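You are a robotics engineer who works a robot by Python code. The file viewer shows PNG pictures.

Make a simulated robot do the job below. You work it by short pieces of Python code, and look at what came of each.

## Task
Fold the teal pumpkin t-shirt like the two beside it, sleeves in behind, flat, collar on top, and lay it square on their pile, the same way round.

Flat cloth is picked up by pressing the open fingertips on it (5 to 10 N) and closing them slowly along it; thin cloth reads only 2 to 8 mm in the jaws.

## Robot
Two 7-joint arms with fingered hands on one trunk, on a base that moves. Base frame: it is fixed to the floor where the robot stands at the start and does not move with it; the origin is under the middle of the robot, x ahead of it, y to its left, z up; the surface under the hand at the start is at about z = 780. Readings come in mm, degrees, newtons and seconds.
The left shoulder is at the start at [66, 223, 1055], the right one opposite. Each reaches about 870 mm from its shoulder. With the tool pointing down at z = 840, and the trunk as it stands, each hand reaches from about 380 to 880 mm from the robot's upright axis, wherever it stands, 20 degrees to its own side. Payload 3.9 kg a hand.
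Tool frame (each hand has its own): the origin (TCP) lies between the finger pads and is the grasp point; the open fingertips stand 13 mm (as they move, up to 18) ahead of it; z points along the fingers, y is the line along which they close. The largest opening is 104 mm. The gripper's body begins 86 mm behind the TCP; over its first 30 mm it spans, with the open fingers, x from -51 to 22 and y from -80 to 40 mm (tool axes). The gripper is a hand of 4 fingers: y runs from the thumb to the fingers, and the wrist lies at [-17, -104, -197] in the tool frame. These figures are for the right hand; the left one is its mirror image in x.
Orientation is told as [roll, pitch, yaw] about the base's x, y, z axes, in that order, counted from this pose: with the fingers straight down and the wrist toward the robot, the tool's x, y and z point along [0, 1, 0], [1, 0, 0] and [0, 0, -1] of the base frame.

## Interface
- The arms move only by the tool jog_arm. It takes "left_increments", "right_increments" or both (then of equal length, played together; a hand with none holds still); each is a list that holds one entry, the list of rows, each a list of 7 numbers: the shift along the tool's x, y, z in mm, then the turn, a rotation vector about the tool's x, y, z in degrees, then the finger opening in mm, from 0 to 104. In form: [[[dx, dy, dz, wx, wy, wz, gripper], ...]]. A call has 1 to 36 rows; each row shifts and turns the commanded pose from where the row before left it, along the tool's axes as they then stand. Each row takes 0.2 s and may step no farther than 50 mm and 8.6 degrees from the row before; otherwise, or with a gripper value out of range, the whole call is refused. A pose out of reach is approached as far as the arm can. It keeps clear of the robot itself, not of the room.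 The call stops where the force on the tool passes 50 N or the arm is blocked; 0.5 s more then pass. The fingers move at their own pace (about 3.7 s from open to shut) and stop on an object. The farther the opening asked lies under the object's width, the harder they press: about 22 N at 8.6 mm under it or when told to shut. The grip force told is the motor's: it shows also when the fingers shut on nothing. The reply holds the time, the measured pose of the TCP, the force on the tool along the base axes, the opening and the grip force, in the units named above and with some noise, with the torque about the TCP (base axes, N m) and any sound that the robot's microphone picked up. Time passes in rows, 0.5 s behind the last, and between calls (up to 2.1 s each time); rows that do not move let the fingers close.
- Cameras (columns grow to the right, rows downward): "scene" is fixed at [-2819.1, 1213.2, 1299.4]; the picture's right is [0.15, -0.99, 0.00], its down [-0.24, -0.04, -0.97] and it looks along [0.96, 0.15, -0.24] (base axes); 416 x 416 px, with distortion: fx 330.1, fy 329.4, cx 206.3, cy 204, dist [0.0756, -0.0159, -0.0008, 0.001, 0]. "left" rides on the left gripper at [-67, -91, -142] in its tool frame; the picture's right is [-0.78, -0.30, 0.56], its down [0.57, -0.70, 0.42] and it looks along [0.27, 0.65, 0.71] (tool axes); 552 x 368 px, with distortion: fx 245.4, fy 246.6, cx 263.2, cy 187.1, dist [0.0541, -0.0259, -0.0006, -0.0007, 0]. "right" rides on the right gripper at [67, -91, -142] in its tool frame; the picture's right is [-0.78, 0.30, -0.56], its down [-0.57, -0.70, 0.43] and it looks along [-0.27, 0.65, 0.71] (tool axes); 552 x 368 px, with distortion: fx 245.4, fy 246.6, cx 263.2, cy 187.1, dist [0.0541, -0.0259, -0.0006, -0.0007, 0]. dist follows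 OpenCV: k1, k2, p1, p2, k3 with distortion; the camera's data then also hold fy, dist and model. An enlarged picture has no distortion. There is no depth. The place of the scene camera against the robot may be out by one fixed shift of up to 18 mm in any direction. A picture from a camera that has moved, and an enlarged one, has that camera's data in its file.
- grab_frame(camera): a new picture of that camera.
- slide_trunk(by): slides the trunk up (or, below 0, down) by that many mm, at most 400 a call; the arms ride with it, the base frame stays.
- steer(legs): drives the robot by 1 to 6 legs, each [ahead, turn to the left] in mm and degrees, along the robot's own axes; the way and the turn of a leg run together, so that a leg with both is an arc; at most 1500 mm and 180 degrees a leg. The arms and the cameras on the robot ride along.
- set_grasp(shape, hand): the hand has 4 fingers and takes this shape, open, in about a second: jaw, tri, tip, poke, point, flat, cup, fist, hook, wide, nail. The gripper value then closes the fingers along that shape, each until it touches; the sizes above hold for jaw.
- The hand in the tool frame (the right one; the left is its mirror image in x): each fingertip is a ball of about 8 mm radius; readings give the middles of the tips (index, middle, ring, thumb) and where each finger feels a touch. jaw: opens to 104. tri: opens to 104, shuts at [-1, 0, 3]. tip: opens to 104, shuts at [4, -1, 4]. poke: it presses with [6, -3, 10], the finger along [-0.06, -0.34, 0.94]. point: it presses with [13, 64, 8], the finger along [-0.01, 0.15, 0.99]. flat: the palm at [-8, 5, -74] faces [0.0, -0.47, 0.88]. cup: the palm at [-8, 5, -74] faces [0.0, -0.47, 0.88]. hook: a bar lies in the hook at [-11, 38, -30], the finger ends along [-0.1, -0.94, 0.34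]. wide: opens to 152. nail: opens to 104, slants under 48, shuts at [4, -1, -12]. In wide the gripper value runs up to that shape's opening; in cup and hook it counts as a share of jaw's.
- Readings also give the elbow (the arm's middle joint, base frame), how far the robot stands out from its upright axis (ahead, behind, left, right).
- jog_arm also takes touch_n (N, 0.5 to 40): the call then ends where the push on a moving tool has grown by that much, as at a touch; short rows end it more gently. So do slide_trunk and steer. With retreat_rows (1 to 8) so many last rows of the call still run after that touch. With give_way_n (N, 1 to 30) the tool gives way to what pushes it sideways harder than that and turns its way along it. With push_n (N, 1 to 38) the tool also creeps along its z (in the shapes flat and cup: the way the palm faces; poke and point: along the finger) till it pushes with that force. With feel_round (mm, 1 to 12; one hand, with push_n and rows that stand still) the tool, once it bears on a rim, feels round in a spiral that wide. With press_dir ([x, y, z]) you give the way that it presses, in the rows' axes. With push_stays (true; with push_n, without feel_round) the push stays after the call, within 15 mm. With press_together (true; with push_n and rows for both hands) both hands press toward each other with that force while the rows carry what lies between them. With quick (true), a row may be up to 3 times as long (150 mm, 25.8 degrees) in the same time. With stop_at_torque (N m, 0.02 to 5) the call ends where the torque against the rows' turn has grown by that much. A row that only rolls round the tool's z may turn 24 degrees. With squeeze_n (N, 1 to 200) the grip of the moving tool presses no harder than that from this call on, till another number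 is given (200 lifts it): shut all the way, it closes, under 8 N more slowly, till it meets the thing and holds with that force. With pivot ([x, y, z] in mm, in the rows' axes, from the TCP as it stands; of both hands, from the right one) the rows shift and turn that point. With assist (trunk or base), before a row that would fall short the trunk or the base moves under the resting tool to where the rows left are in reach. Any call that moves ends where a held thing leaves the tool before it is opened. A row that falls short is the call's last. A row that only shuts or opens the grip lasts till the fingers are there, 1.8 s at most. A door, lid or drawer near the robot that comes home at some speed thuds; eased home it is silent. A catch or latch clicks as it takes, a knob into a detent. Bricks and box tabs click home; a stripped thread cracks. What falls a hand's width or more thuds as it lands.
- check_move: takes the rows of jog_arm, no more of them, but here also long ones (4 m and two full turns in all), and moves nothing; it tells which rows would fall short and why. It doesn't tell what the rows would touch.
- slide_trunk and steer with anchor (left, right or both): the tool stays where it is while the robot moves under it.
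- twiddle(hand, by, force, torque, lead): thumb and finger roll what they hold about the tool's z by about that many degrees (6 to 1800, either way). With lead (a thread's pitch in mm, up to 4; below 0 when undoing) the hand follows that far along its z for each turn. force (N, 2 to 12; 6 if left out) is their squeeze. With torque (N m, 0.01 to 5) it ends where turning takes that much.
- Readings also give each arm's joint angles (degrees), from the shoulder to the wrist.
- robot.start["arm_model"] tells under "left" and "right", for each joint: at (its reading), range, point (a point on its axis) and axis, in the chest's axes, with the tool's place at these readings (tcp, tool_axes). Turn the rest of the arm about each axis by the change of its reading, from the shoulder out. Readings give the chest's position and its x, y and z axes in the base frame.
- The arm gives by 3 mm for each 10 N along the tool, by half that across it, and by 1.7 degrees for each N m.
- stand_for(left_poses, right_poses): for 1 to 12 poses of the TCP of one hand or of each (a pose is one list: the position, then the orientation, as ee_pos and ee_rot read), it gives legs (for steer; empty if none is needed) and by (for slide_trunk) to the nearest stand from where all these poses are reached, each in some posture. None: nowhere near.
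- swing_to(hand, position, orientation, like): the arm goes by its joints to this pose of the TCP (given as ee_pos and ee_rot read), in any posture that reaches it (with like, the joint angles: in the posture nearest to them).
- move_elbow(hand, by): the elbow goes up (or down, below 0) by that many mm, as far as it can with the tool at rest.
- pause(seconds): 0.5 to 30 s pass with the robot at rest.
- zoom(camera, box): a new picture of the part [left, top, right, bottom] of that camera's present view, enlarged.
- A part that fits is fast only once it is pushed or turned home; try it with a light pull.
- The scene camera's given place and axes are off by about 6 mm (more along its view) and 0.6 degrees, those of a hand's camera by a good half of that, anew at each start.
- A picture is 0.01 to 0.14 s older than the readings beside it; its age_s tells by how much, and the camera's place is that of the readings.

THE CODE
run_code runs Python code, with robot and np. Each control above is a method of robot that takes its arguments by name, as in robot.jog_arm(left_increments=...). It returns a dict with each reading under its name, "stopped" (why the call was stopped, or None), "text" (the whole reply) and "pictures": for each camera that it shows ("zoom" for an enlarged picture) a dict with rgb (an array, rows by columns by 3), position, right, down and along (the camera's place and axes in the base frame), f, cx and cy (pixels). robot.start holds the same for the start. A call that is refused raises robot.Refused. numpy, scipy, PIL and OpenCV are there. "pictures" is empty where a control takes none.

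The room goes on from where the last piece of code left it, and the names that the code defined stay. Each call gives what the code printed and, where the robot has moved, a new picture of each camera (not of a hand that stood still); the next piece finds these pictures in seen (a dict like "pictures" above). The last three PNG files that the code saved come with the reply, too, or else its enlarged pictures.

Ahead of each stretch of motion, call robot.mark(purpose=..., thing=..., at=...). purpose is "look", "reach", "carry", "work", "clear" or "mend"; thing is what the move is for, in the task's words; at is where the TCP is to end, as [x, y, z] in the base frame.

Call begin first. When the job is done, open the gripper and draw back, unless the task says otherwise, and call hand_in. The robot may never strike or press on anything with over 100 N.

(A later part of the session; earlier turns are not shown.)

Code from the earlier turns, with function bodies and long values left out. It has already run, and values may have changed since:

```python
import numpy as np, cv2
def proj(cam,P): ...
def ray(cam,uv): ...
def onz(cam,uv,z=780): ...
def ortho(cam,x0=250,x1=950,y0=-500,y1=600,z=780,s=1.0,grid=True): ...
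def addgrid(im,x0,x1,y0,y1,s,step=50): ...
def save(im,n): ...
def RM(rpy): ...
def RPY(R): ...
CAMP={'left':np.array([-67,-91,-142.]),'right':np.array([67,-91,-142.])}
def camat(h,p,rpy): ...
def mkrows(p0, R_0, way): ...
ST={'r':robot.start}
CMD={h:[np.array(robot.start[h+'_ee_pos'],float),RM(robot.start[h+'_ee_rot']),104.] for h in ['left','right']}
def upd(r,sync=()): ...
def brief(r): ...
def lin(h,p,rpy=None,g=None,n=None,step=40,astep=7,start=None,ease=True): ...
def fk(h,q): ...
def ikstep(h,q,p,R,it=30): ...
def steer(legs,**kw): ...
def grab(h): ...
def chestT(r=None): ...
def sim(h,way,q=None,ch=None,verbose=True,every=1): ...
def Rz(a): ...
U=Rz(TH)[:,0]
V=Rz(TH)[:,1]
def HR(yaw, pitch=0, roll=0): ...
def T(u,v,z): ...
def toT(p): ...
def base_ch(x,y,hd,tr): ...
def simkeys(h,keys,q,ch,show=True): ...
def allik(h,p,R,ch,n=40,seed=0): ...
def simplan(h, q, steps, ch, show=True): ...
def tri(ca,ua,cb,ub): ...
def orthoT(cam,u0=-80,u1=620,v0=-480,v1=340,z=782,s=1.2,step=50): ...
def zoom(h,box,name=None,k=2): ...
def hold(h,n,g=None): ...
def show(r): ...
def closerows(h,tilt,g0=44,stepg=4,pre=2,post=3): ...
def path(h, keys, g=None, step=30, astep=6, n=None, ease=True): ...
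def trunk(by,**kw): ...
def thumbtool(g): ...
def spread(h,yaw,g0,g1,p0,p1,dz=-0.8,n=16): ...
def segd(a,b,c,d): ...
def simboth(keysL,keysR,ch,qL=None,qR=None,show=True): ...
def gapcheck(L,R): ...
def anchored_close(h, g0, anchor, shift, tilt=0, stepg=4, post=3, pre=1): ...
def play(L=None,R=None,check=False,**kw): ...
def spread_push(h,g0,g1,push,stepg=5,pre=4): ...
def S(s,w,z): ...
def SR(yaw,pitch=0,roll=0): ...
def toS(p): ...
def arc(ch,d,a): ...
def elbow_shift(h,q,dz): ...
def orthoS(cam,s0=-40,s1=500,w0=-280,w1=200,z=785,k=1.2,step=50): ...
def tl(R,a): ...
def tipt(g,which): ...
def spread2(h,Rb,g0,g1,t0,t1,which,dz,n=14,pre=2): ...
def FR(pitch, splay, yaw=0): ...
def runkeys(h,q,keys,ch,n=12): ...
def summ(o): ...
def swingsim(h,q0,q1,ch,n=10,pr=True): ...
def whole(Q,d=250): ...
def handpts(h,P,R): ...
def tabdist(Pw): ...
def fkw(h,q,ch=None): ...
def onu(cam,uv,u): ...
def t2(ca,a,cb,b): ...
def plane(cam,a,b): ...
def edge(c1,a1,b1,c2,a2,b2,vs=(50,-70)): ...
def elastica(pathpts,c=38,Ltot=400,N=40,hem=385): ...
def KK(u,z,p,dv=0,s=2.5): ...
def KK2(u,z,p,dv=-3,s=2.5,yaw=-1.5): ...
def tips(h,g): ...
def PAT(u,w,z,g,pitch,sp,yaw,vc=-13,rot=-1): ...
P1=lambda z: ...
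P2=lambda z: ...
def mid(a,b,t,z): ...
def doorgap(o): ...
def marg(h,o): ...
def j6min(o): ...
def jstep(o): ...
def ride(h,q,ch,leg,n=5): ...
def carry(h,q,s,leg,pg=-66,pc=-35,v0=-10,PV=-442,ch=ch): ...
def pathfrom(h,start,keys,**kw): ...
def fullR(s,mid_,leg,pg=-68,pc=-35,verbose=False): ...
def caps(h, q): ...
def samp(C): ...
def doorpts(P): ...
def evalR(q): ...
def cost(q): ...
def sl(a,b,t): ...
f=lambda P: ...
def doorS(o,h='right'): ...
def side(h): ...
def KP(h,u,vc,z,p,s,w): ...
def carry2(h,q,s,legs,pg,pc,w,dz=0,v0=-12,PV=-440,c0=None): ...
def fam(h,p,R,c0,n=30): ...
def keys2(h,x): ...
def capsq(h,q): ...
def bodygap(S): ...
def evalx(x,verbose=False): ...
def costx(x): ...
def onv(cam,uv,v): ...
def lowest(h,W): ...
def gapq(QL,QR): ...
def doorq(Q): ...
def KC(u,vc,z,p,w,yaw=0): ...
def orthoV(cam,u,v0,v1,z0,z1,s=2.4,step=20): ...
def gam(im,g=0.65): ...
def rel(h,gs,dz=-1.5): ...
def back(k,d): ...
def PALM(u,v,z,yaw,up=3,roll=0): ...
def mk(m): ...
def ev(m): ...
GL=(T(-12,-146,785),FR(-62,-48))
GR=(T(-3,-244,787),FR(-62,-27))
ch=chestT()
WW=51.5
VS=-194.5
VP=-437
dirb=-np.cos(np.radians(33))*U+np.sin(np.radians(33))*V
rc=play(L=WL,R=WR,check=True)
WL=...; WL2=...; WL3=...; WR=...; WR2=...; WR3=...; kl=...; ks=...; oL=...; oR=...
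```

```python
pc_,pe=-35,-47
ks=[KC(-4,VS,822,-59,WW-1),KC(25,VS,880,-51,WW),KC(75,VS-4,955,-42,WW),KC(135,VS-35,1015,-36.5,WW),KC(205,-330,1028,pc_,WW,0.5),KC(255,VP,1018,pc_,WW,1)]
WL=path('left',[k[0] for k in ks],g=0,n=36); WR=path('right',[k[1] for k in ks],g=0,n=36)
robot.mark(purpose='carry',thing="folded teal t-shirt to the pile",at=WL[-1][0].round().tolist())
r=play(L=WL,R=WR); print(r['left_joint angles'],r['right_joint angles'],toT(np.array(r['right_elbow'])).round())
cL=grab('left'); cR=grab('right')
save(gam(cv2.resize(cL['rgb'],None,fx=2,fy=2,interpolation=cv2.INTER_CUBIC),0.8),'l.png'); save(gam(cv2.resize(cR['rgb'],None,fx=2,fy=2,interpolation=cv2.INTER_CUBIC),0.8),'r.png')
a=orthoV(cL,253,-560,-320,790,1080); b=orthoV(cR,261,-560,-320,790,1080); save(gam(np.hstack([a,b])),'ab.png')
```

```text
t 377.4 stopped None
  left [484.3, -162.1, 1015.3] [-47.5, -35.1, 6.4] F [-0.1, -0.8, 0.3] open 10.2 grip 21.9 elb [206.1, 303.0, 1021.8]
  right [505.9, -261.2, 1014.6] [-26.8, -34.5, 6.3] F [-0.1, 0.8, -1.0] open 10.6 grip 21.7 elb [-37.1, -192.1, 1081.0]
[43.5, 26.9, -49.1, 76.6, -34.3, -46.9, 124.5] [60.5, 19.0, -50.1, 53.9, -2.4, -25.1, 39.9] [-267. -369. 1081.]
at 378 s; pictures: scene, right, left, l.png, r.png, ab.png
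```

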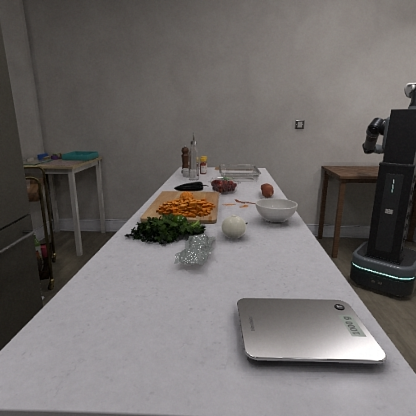

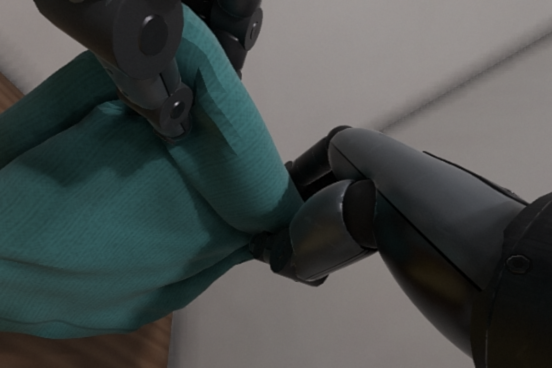

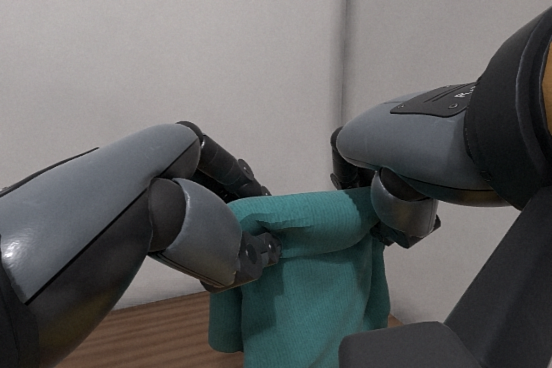

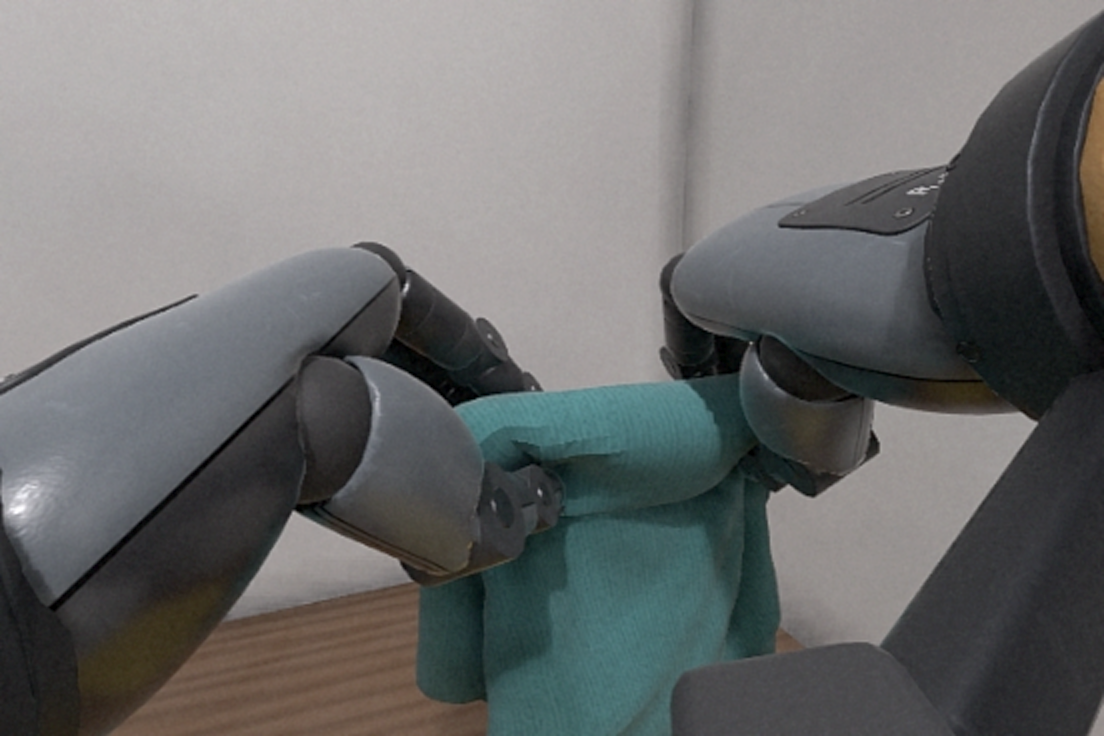

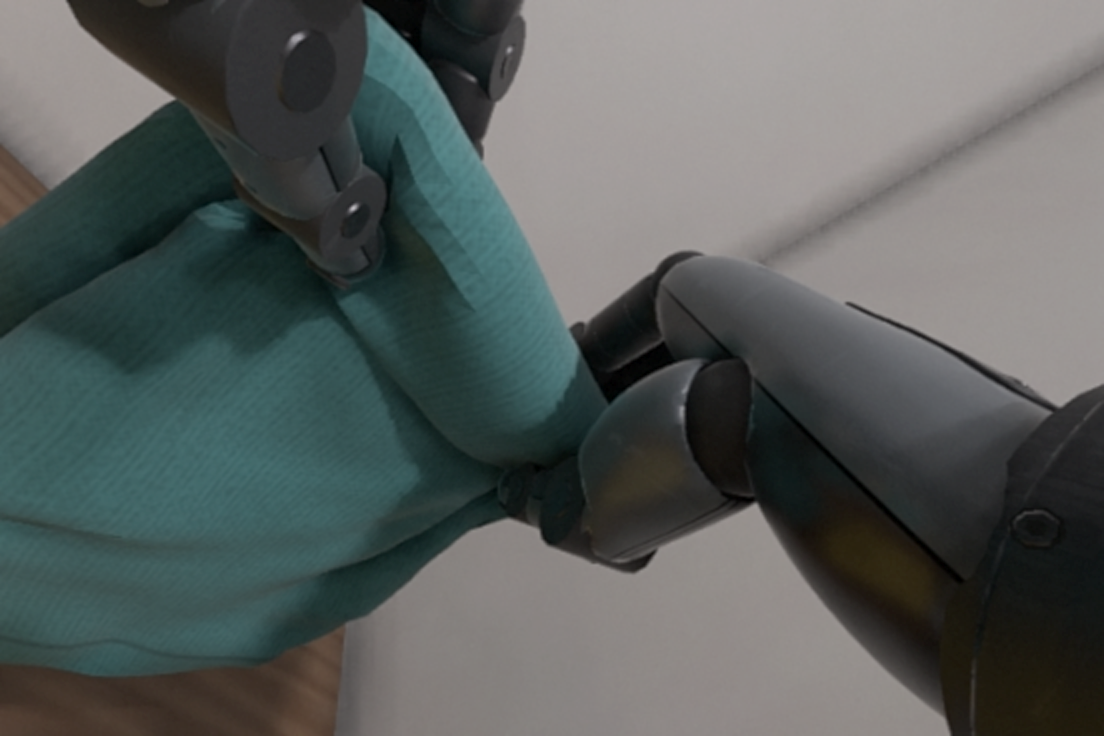

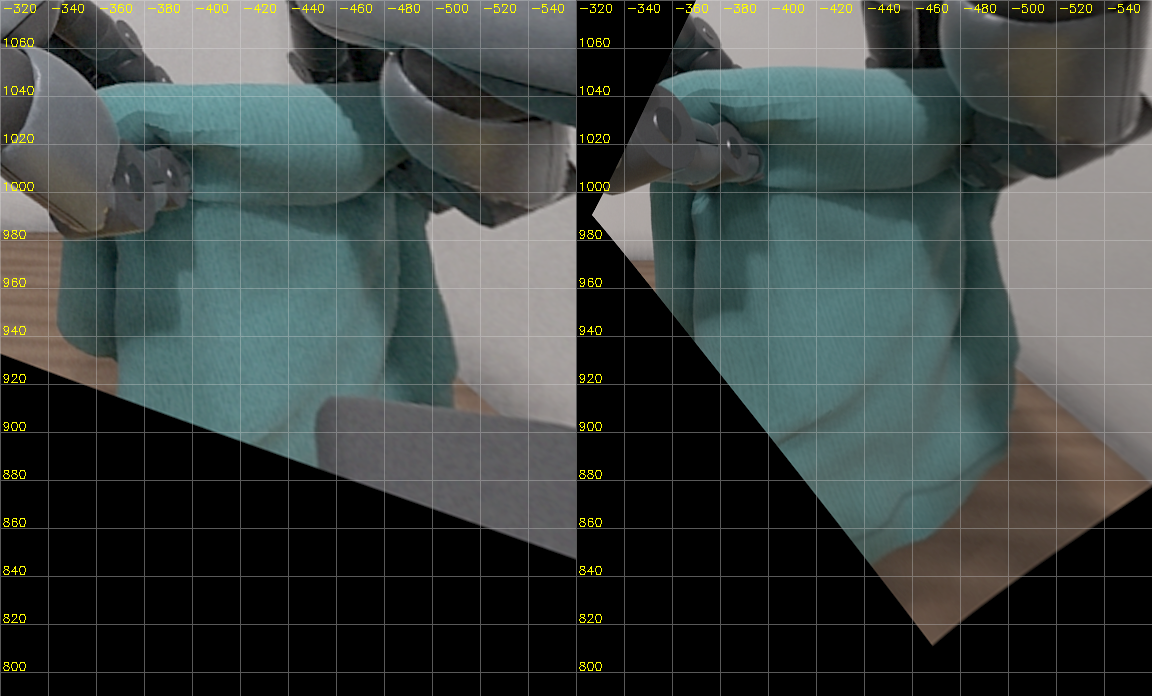

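```python
pp=lambda t: pc_+(pe-pc_)*t
kl=[KC(249,VP,996,pp(0),WW,1),KC(225,VP,976,pp(0.05),WW,1),KC(178,VP,947,pp(0.2),WW,1),KC(130,VP,915,pp(0.5),WW,1),KC(93,VP,885,pp(0.8),WW,1),KC(75,VP,866,pe,WW,1)]
WL2=path('left',[k[0] for k in kl],g=0,n=24); WR2=path('right',[k[1] for k in kl],g=0,n=24)
oR=sim('right',WR2,verbose=False); print(summ(oR),doorS(oR))
rc=play(L=WL2,R=WR2,check=True)
if 'every row' in rc['text']:
    robot.mark(purpose='carry',thing="folded teal t-shirt onto the pile",at=WL2[-1][0].round().tolist())
    r=play(L=WL2,R=WR2); print(r['left_joint angles'],r['right_joint angles'],toT(np.array(r['right_elbow'])).round())
    cL=grab('left'); cR=grab('right')
    save(gam(cv2.resize(cL['rgb'],None,fx=2,fy=2,interpolation=cv2.INTER_CUBIC),0.8),'l.png'); save(gam(cv2.resize(cR['rgb'],None,fx=2,fy=2,interpolation=cv2.INTER_CUBIC),0.8),'r.png')
    a=orthoV(cL,45,-560,-320,760,920); b=orthoV(cR,55,-560,-320,760,920); save(gam(np.hstack([a,b])),'ab.png'); print(toT(cL['position']).round(),toT(cR['position']).round())
```

```text
err 0 j1 11 j2min 5 j4 55..78 j6 -25..4 j7 41..51 elb y -207..-86 z 917 36.7691783051292
every row is in reach
left fingertips at the last pose, as now bent (base frame): [[312.0, -185.0, 874.0], [321.0, -171.0, 865.0], [325.0, -154.0, 856.0], [300.0, -178.0, 856.0]]
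right fingertips at the last pose, as now bent (base frame): [[339.0, -271.0, 870.0], [335.0, -288.0, 877.0], [325.0, -305.0, 881.0], [321.0, -278.0, 858.0]]
t 386.5 stopped None
  left [304.6, -177.9, 862.8] [-47.3, -47.1, 6.0] F [0.3, -1.3, 1.0] open 10.2 grip 21.6 elb [129.0, 291.9, 956.0]
  right [325.2, -278.2, 864.3] [-27.0, -46.5, 6.6] F [0.0, 1.1, -1.0] open 10.6 grip 21.7 elb [-201.0, -90.0, 919.0]
[30.5, 14.6, -66.4, 67.9, -70.1, -63.7, 145.6] [11.0, 5.8, -12.3, 76.1, -52.9, 3.7, 42.5] [-421. -252.  919.]
[ -95. -329.  896.] [ -49. -366.  864.]
at 387 s; pictures: scene, right, left, l.png, r.png, ab.png
```

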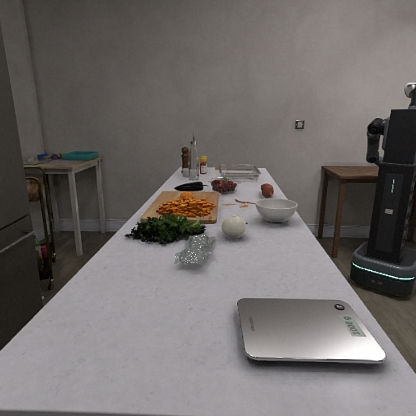

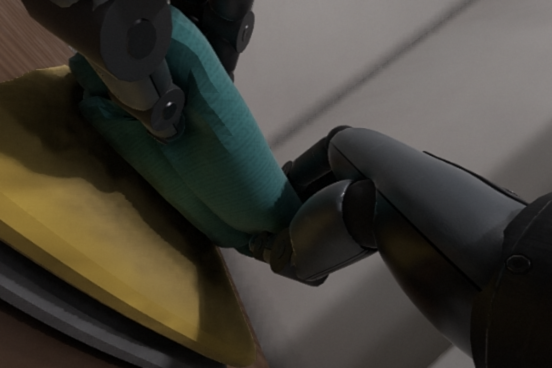

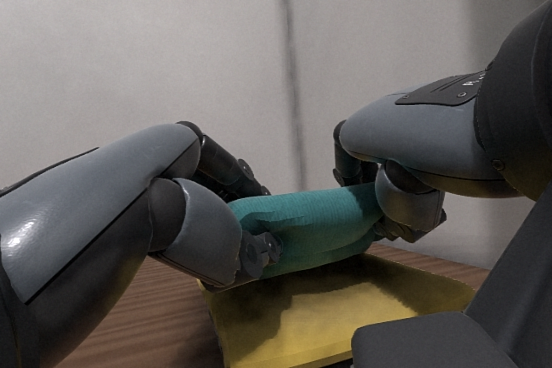

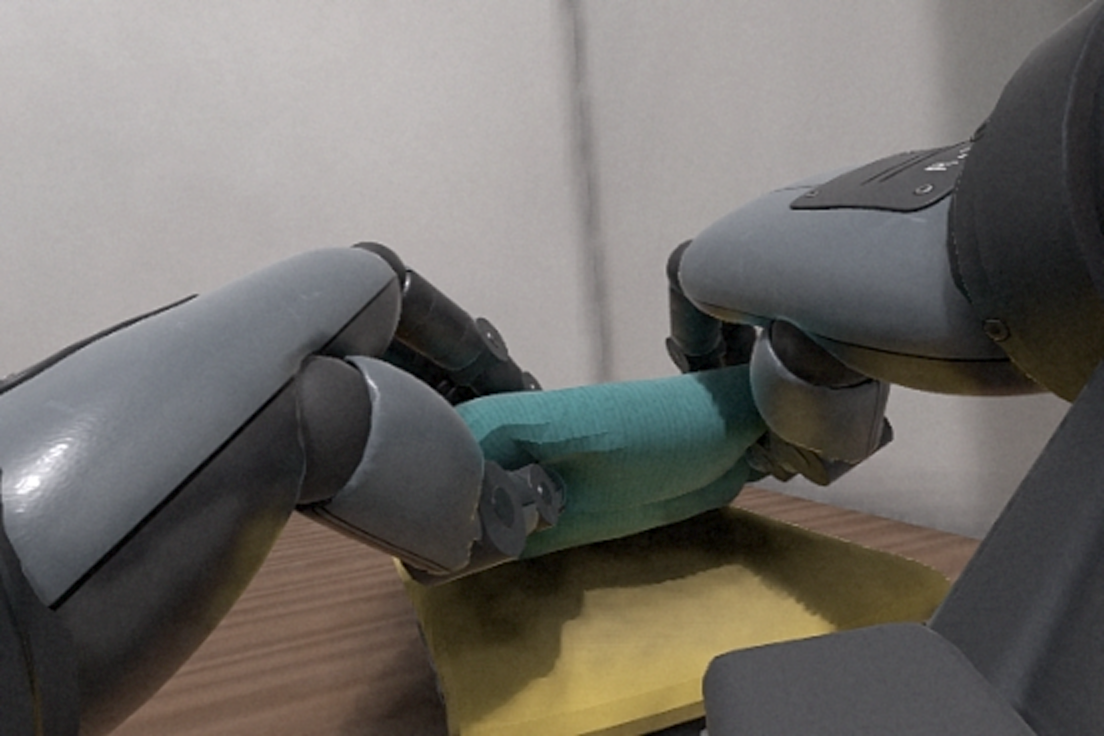

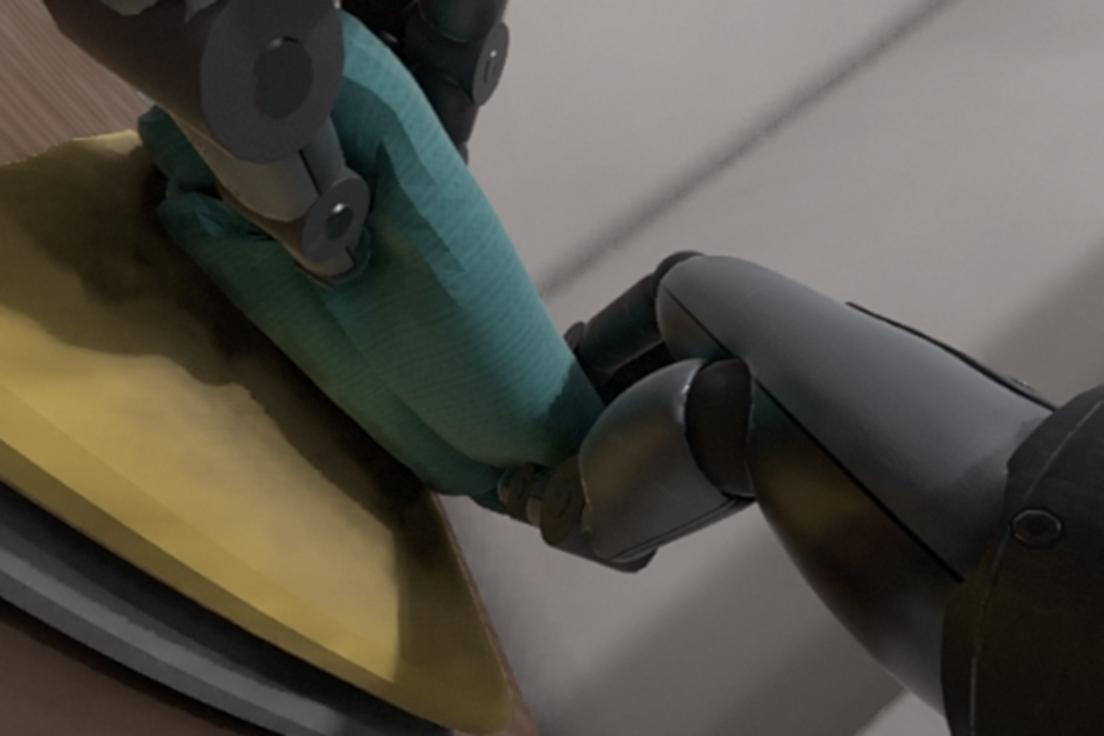

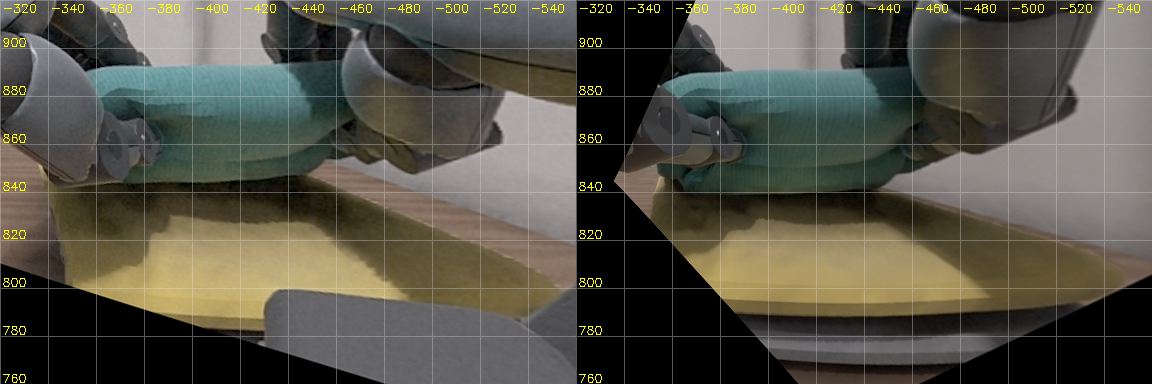

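```python
a=orthoT(cL,0,260,-560,-320,818,2.2,step=20); b=orthoT(cR,0,260,-560,-320,820,2.2,step=20); save(gam(np.hstack([a,b])),'ab.png')
print([toT(np.array(ST['r'][h+'_ee_pos'])).round() for h in CMD])
print('R cam: yellow right-front corner',[f(onz(cR,np.array([(505,722)])/2,z)) for z in (810,815,820)], 'front crease',[f(onu(cR,np.array([(5,440),(250,600),(440,715)])/2,31))])
print('L cam: yellow left edge',[f(onz(cL,np.array([(450,725),(400,570)])/2,z)) for z in (810,815,820)])
```

```text
[array([  74., -386.,  863.]), array([  85., -488.,  864.])]
R cam: yellow right-front corner [[[48.0, -534.0, 810.0]], [[39.0, -519.0, 815.0]], [[30.0, -503.0, 820.0]]] front crease [[[31.0, -378.0, 812.0], [31.0, -422.0, 811.0], [31.0, -484.0, 812.0]]]
L cam: yellow left edge [[[36.0, -347.0, 810.0], [156.0, -344.0, 810.0]], [[28.0, -346.0, 815.0], [141.0, -344.0, 815.0]], [[21.0, -345.0, 820.0], [126.0, -343.0, 820.0]]]
at 387 s; pictures: ab.png
```

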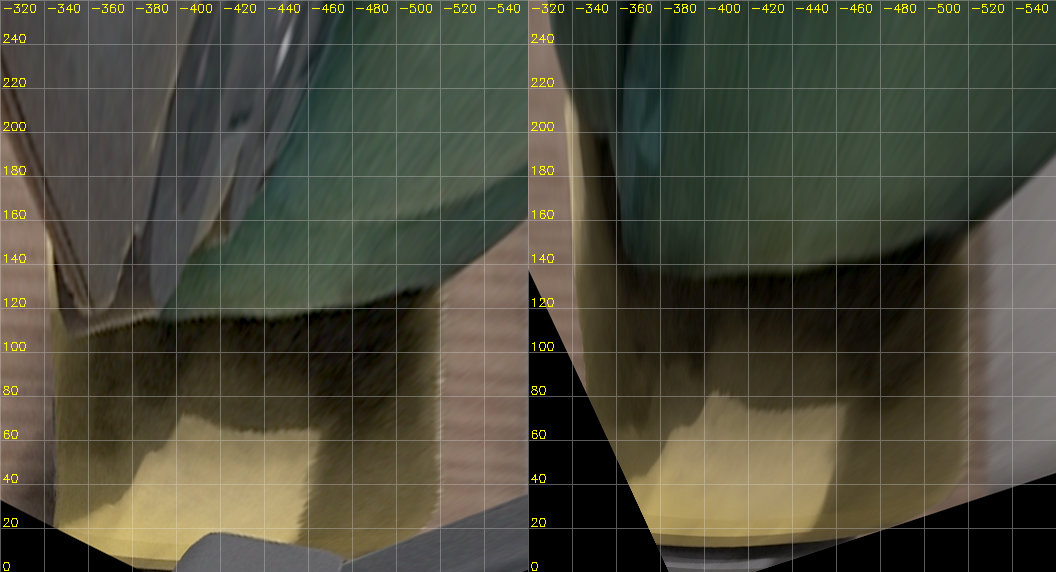

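```python
k=KC(70,VP+3,851,-48,WW-1,1)
robot.mark(purpose='carry',thing="folded teal t-shirt onto the pile",at=k[0][0].round().tolist())
r=play(L=lin('left',*k[0],n=4),R=lin('right',*k[1],n=4),touch_n=3)
def relrows(h):
    p,R,_=CMD[h]; out=[]; gs=list(np.linspace(15.5,86,14))+[86]*6
    for i,g in enumerate(gs):
        t=np.clip((i-7)/12,0,1); t=t*t*(3-2*t); gl=max(10,g-5.5) if i<14 else 86
        out.append((p+R[:,1]*(gl-10)/2+dirb*95*t+[0,0,3*t],R,float(g)))
    return out
WL3=relrows('left'); WR3=relrows('right')
oL=sim('left',WL3,verbose=False); oR=sim('right',WR3,verbose=False); print('gap',gapq([a[0] for a in oL],[a[0] for a in oR]).round(),'door',doorS(oR).round(),marg('left',oL).round(),marg('right',oR).round(),oR[-1][0].round(),toT(WL3[-1][0]).round())
rc=play(L=WL3,R=WR3,check=True)
if 'every row' in rc['text']:
    robot.mark(purpose='clear',thing="folded teal t-shirt on the pile",at=WL3[-1][0].round().tolist())
    r=play(L=WL3,R=WR3); print(r['left_joint angles'],r['right_joint angles'])
    cL=grab('left'); cR=grab('right')
    save(gam(cv2.resize(cL['rgb'],None,fx=2,fy=2,interpolation=cv2.INTER_CUBIC),0.8),'l.png'); save(gam(cv2.resize(cR['rgb'],None,fx=2,fy=2,interpolation=cv2.INTER_CUBIC),0.8),'r.png')
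    a=orthoV(cL,35,-560,-320,760,920); b=orthoV(cR,45,-560,-320,760,920); save(gam(np.hstack([a,b])),'ab.png')
```

```text
t 387.9 stopped None
  left [299.9, -175.9, 847.7] [-47.3, -48.1, 6.0] F [0.3, -0.9, 1.2] open 10.2 grip 22.0 elb [125.0, 289.1, 953.8]
  right [319.5, -274.9, 849.6] [-26.9, -47.5, 6.5] F [-0.3, 0.3, -0.5] open 10.2 grip 22.2 elb [-197.1, -66.8, 916.1]
gap 14.0 door 80.0 24.0 23.0 [ -4.   9. -18.  95. -55.  -1.  45.] [  15. -331.  882.]
every row is in reach
left fingertips at the last pose, as now bent (base frame): [[247.0, -137.0, 891.0], [257.0, -123.0, 882.0], [261.0, -106.0, 873.0], [236.0, -130.0, 873.0]]
right fingertips at the last pose, as now bent (base frame): [[276.0, -221.0, 887.0], [272.0, -239.0, 893.0], [261.0, -255.0, 898.0], [258.0, -228.0, 875.0]]
t 393.2 stopped None
  left [240.0, -128.8, 879.5] [-47.3, -48.0, 6.0] F [0.0, 0.1, 0.8] open 86.5 grip 0.0 elb [112.1, 344.2, 941.0]
  right [261.9, -228.4, 881.0] [-26.9, -47.5, 6.6] F [0.1, -0.5, -0.6] open 86.5 grip 0.0 elb [-277.1, -71.0, 909.2]
[21.9, 20.6, -69.2, 85.4, -72.7, -70.7, 137.9] [-3.0, 10.5, -19.3, 95.2, -53.1, -2.3, 44.2]
at 393 s; pictures: scene, right, left, l.png, r.png, ab.png
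```

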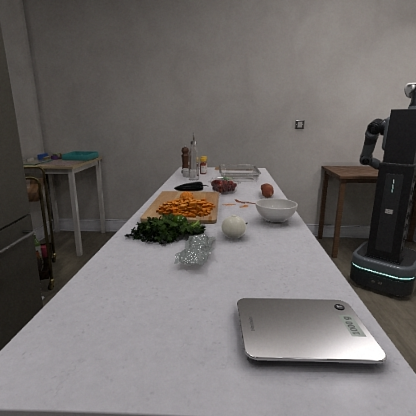

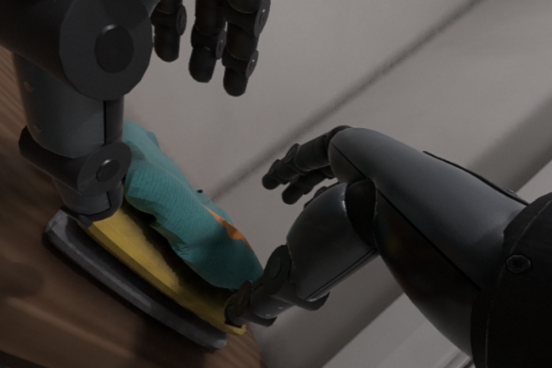

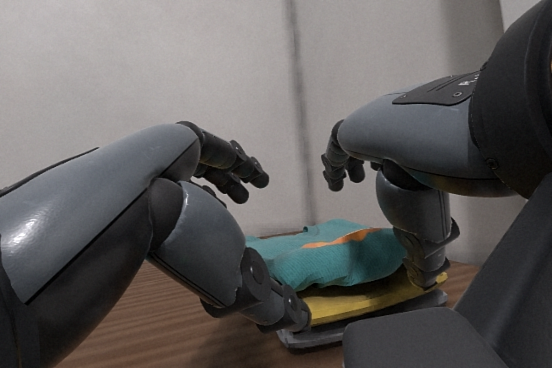

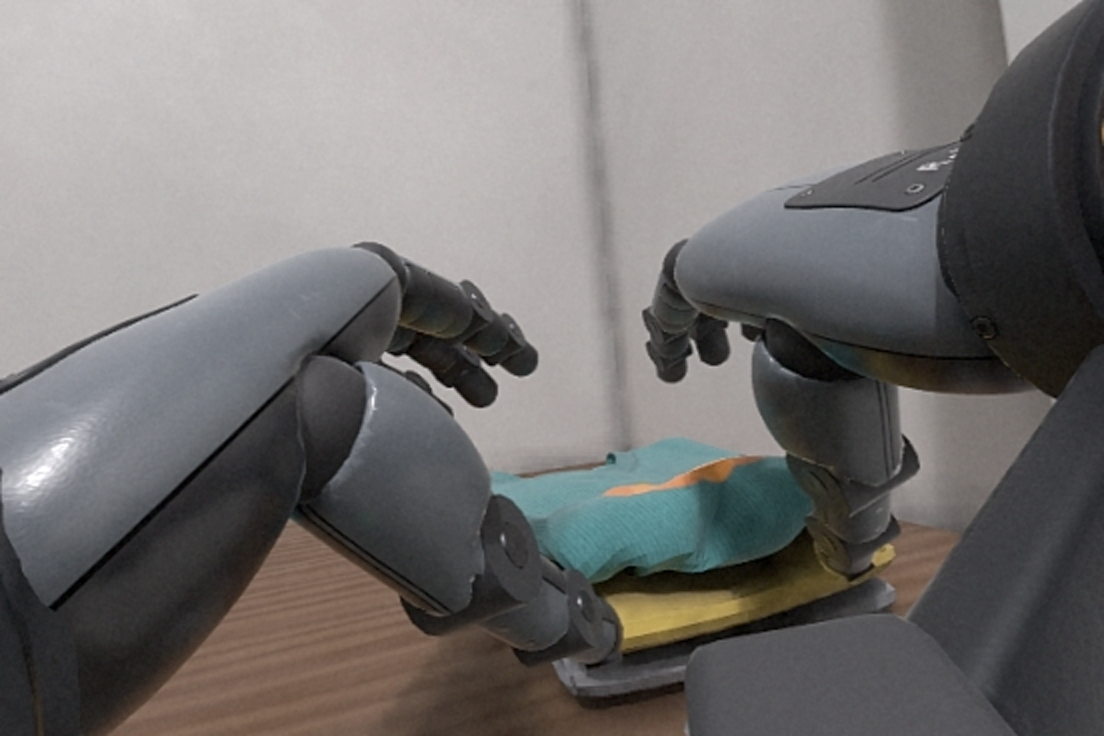

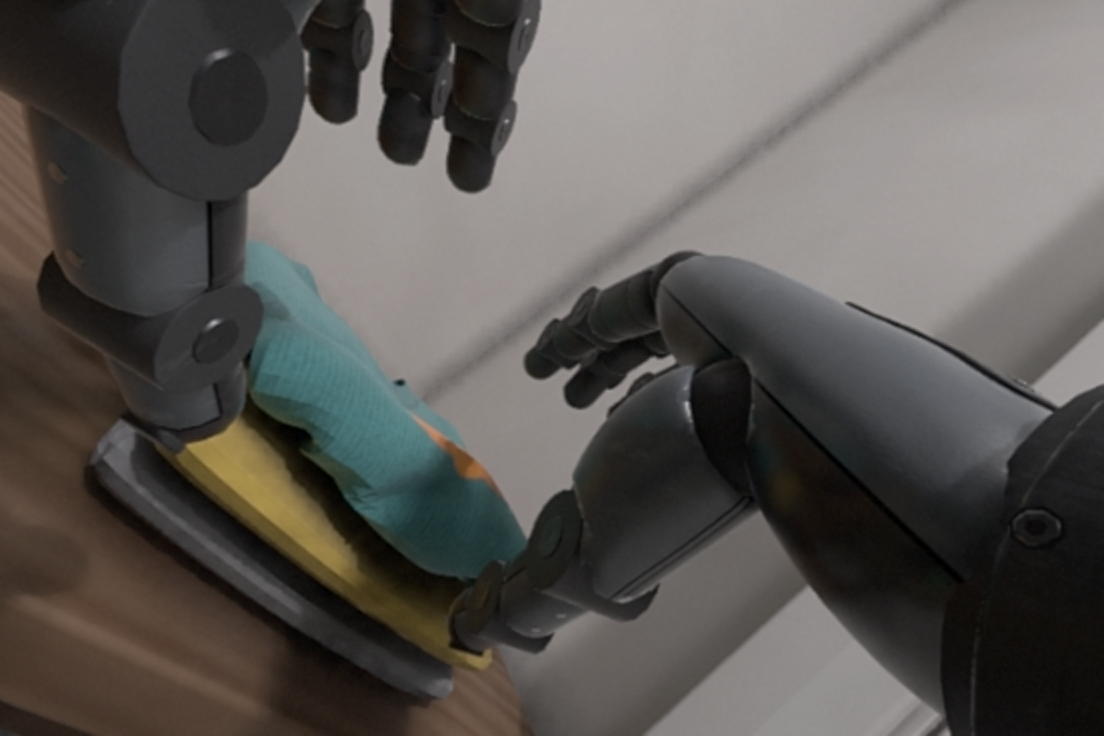

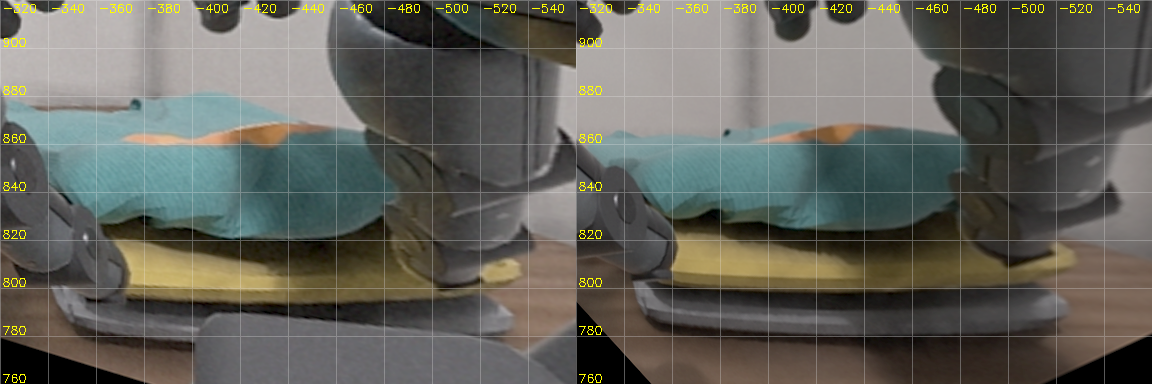

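```python
ql=np.array(ST['r']['left_joint angles']); qr=np.array(ST['r']['right_joint angles'])
WL=path('left',[(T(5,-310,935),FR(-33,-40)),(T(70,-335,985),FR(-10,-26,-8)),(T(135,-365,985),FR(8,-18,-14))],g=86,step=24)
WR=path('right',[(T(-50,-400,882),FR(-47,-27)),(T(-135,-372,872),FR(-45,-27,3))],g=50,n=10)
oL=sim('left',WL,verbose=False); oR=sim('right',WR,verbose=False); QR=[a[0] for a in oR]; QR+=[QR[-1]]*(len(oL)-len(oR))
print(len(WL),summ(oL),marg('left',oL).round(),oL[-1][0].round(),'\n',summ(oR),marg('right',oR).round(),'gap',gapq([a[0] for a in oL],QR).round(),'door',doorS(oR).round(),'body',min(bodygap(capsq('right',a[0])) for a in oR).round())
rc=play(L=WL,R=WR,check=True)
if 'every row' in rc['text'] and marg('left',oL)>5 and marg('right',oR)>5 and gapq([a[0] for a in oL],QR)>8:
    robot.mark(purpose='reach',thing="teal t-shirt on the pile, to press it flat",at=WL[-1][0].round().tolist())
    r=play(L=WL,R=WR); print(r['left_joint angles'],r['right_joint angles'])
    r=robot.set_grasp(shape='flat',hand='left'); upd(r); CMD['left'][2]=96
    cL=grab('left'); cR=grab('right'); print(toT(cL['position']).round(),toT(cR['position']).round())
    save(gam(cv2.resize(cL['rgb'],None,fx=2,fy=2,interpolation=cv2.INTER_CUBIC),0.8),'l.png')
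    save(gam(orthoT(cL,-20,290,-570,-300,835,2.8,step=20),0.8),'p.png'); save(gam(orthoV(cR,40,-560,-300,760,920,s=4,step=10)),'ab.png')
```

```text
13 err 0 j1 17 j2min 6 j4 85..112 j6 -93..-71 j7 70..133 elb y 213..355 z 930 22.0 [ 47.   6. -27.  85.  10. -93.  70.] 
 err 0 j1 -36 j2min 10 j4 98..119 j6 -2..8 j7 41..44 elb y -61..10 z 908 25.0 gap 15.0 door 107.0 body 89.0
every row is in reach
left fingertips at the last pose, as now bent (base frame): [[411.0, -171.0, 975.0], [413.0, -150.0, 968.0], [416.0, -127.0, 964.0], [311.0, -145.0, 987.0]]
right fingertips at the last pose, as now bent (base frame): [[137.0, -169.0, 902.0], [133.0, -190.0, 908.0], [127.0, -210.0, 918.0], [63.0, -190.0, 834.0]]
t 396.3 stopped None
  left [363.4, -152.3, 982.7] [-17.7, 7.9, -8.4] F [-0.3, 0.0, 0.6] open 86.5 grip 0.2 elb [183.9, 228.9, 1027.8]
  right [96.6, -183.2, 871.6] [-27.2, -44.5, 8.5] F [0.2, -0.4, -0.6] open 49.8 grip 0.0 elb [-425.2, 6.0, 953.0]
[48.7, 12.0, -32.9, 86.5, 16.5, -92.0, 75.6] [-35.1, 15.2, -16.7, 119.0, -57.6, 7.7, 43.5]
[  63. -369. 1149.] [-272. -255.  876.]
at 397 s; pictures: scene, right, left, l.png, p.png, ab.png
```

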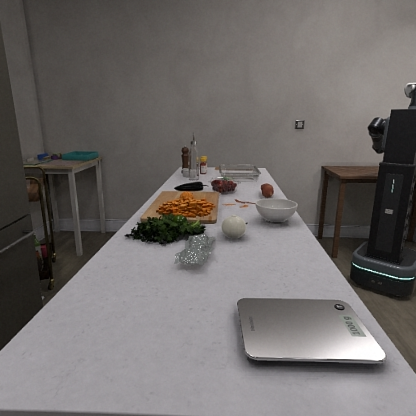

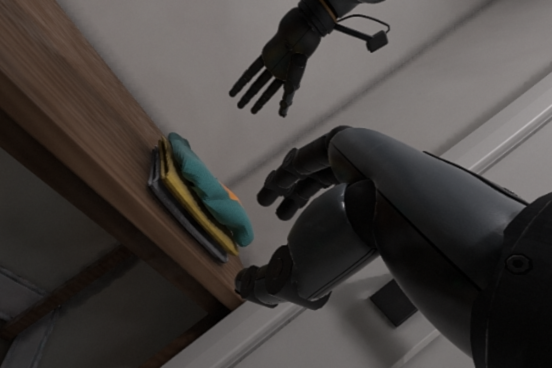

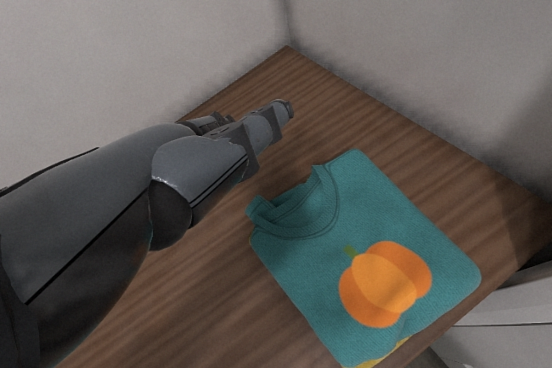

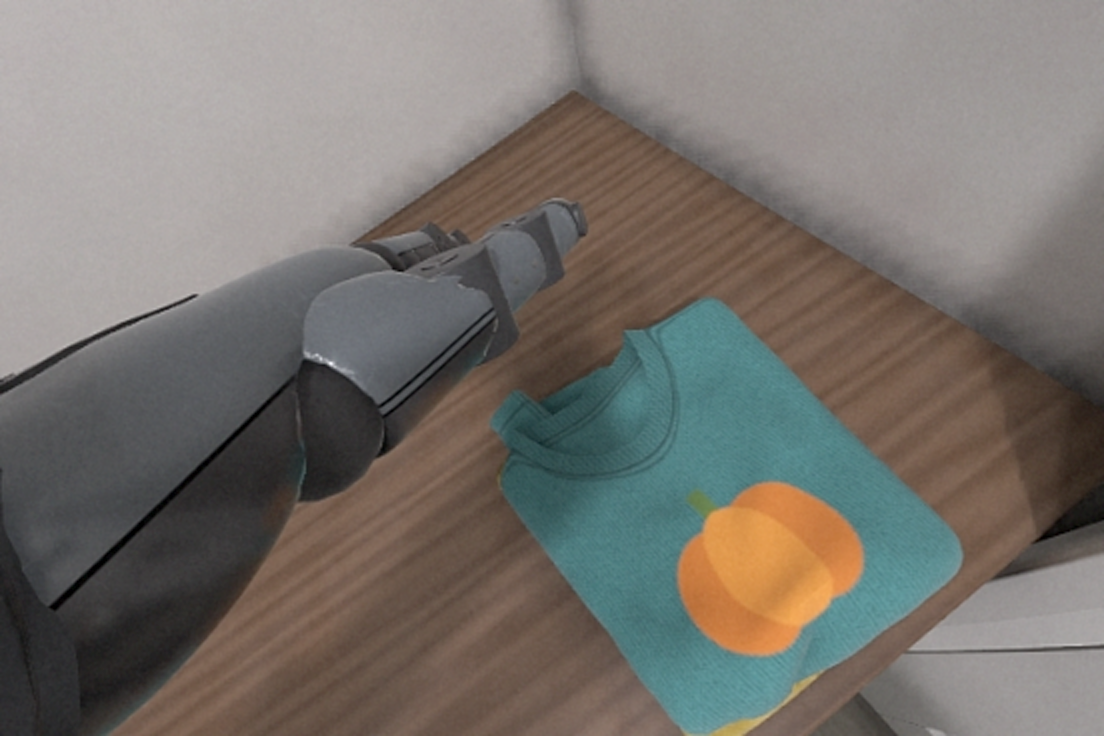

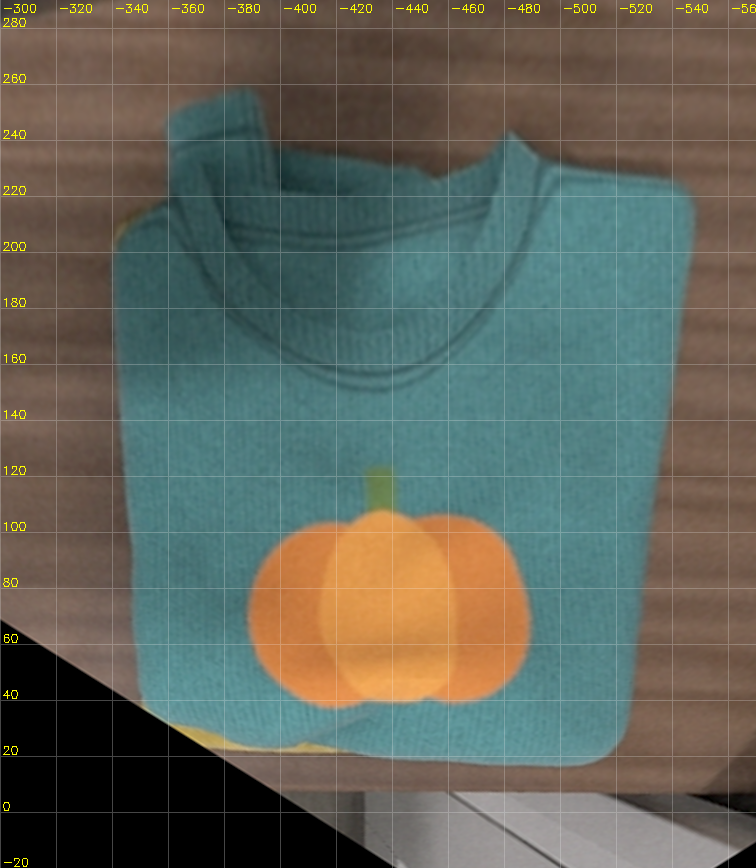

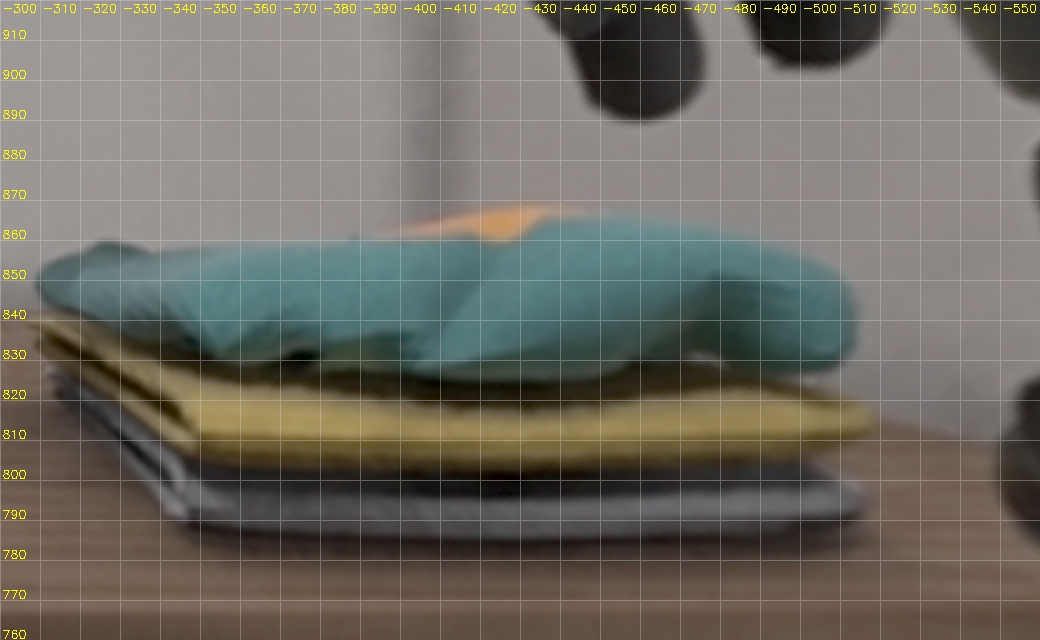

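```python
Za=zoom('left',[235,145,345,245]); save(gam(cv2.resize(Za['rgb'],None,fx=2,fy=2,interpolation=cv2.INTER_CUBIC),0.7),'za.png')
Zb=zoom('right',[135,120,275,275]); 
a=orthoV(Zb,40,-540,-290,770,890,s=4.4,step=10); save(gam(a),'zb.png')
Zc=zoom('left',[300,230,500,368]); save(gam(cv2.resize(Zc['rgb'],None,fx=2,fy=2,interpolation=cv2.INTER_CUBIC),0.7),'zc.png')
```

```text
at 397 s; pictures: za.png, zb.png, zc.png
```

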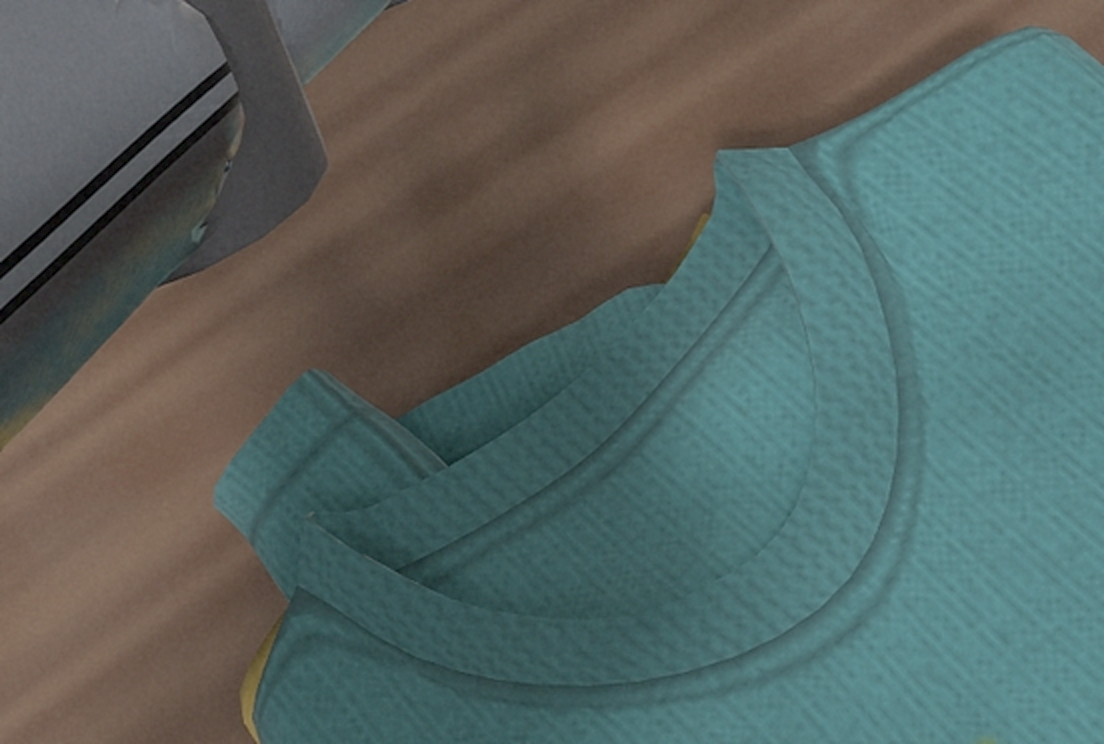

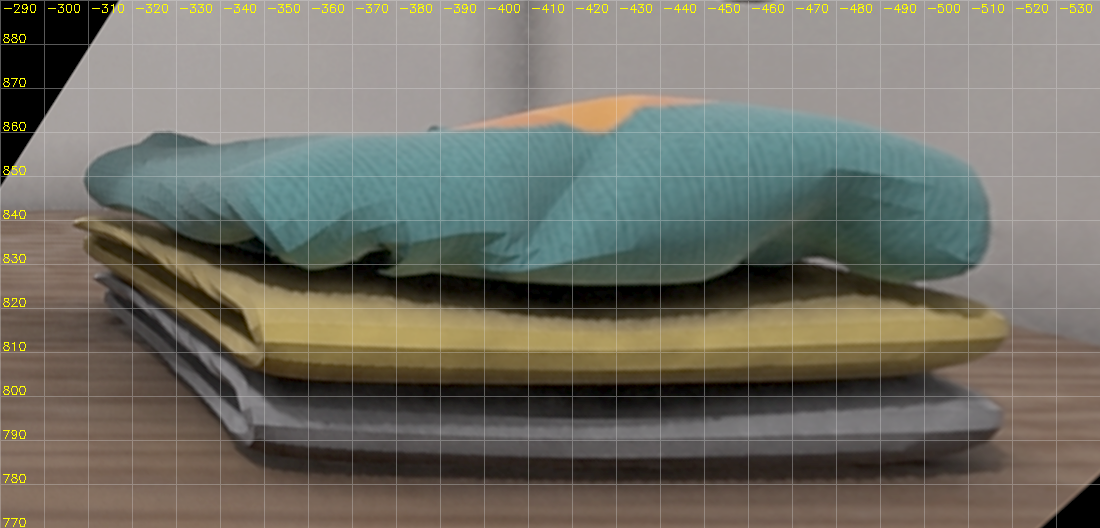

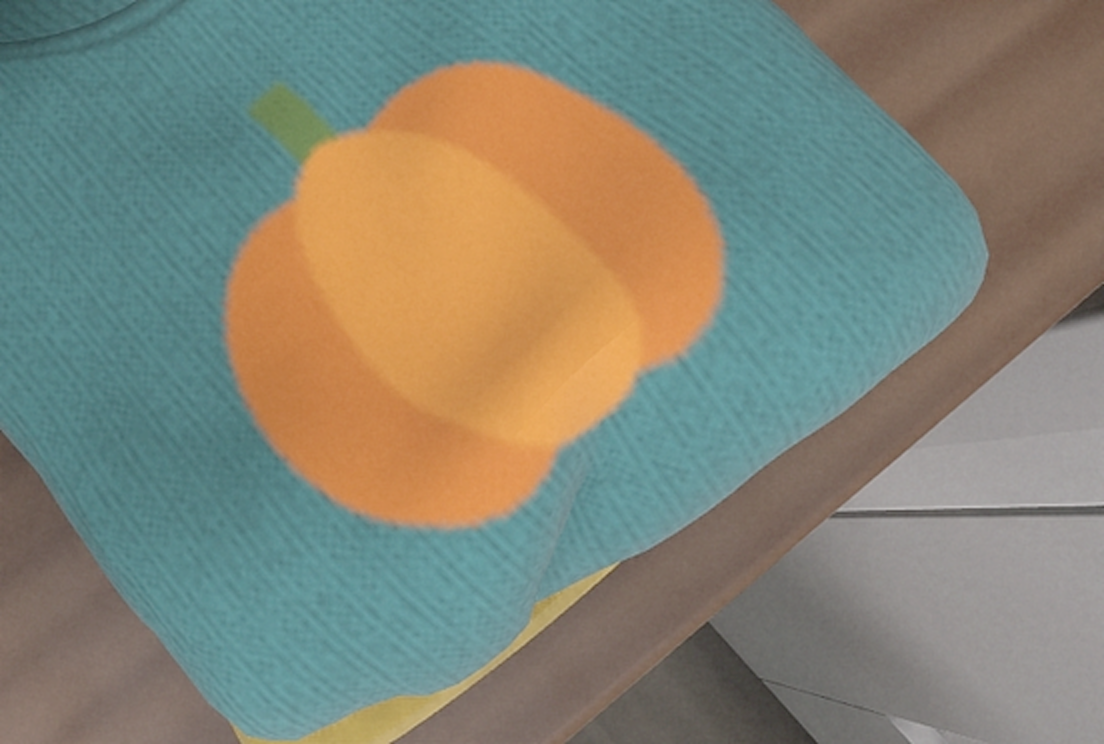

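```python
ql=np.array(ST['r']['left_joint angles']); qr=np.array(ST['r']['right_joint angles'])
for yaw in (-62,-72,-80):
    W=path('left',[PALM(95,-385,965,yaw*0.7,-14),PALM(58,-398,892,yaw)],g=96,step=25); W2=lin('left',*PALM(58,-398,818,yaw),start=W[-1],n=4)
    W3=pathfrom('left',W2[-1],[PALM(62,-398,880,yaw),PALM(130,-394,900,yaw),PALM(185,-392,885,yaw)],g=96,step=25); W4=lin('left',*PALM(185,-392,815,yaw),start=W3[-1],n=4)
    o=sim('left',W+W2+W3+W4,verbose=False); Q=[a[0] for a in o]; p,R=W2[-1][:2]; i=len(W+W2)-1
    print(yaw,len(W),summ(o),'marg %.0f step %.0f'%(marg('left',o),jstep(o)),Q[i].round(),Q[-1].round(),'gap %.0f'%gapq(Q,[qr]*len(Q)),'body',min(bodygap(capsq('left',q)) for q in Q).round(),'elb',toT(o[i][2][3]).round(),'wr',toT(o[i][2][5]).round(),'cam',toT(p+R@CAMP['left']).round())
```

```text
-62 13 err 0 j1 30 j2min -7 j4 27..88 j6 -90..5 j7 48..90 elb y 188..284 z 955 marg 16 step 16 [ 30.   7. -52.  55. -53. -19.  90.] [ 41.  -7. -10.  27. -44.   5.  48.] gap 28 body 69.0 elb [-77.  69. 955.] wr [  -8. -255.  866.] cam [ -63. -330.  827.]
-72 14 err 0 j1 27 j2min 4 j4 28..89 j6 -90..9 j7 44..74 elb y 210..292 z 946 marg 25 step 8 [ 27.   4. -45.  57. -30.  -8.  56.] [ 45.   5. -49.  28.  -4.   9.  44.] gap 51 body 67.0 elb [-93.  71. 946.] wr [  18. -246.  866.] cam [ -49. -310.  827.]
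-80 16 err 0 j1 31 j2min 9 j4 25..89 j6 -90..19 j7 37..73 elb y 205..298 z 959 marg 23 step 10 [ 31.  10. -53.  60.  -3.  -5.  37.] [ 54.   9. -81.  25.  29.  19.  41.] gap 70 body 90.0 elb [-64.  77. 959.] wr [  39. -242.  866.] cam [ -36. -296.  827.]
at 397 s; pictures: none, as the robot has not moved
```

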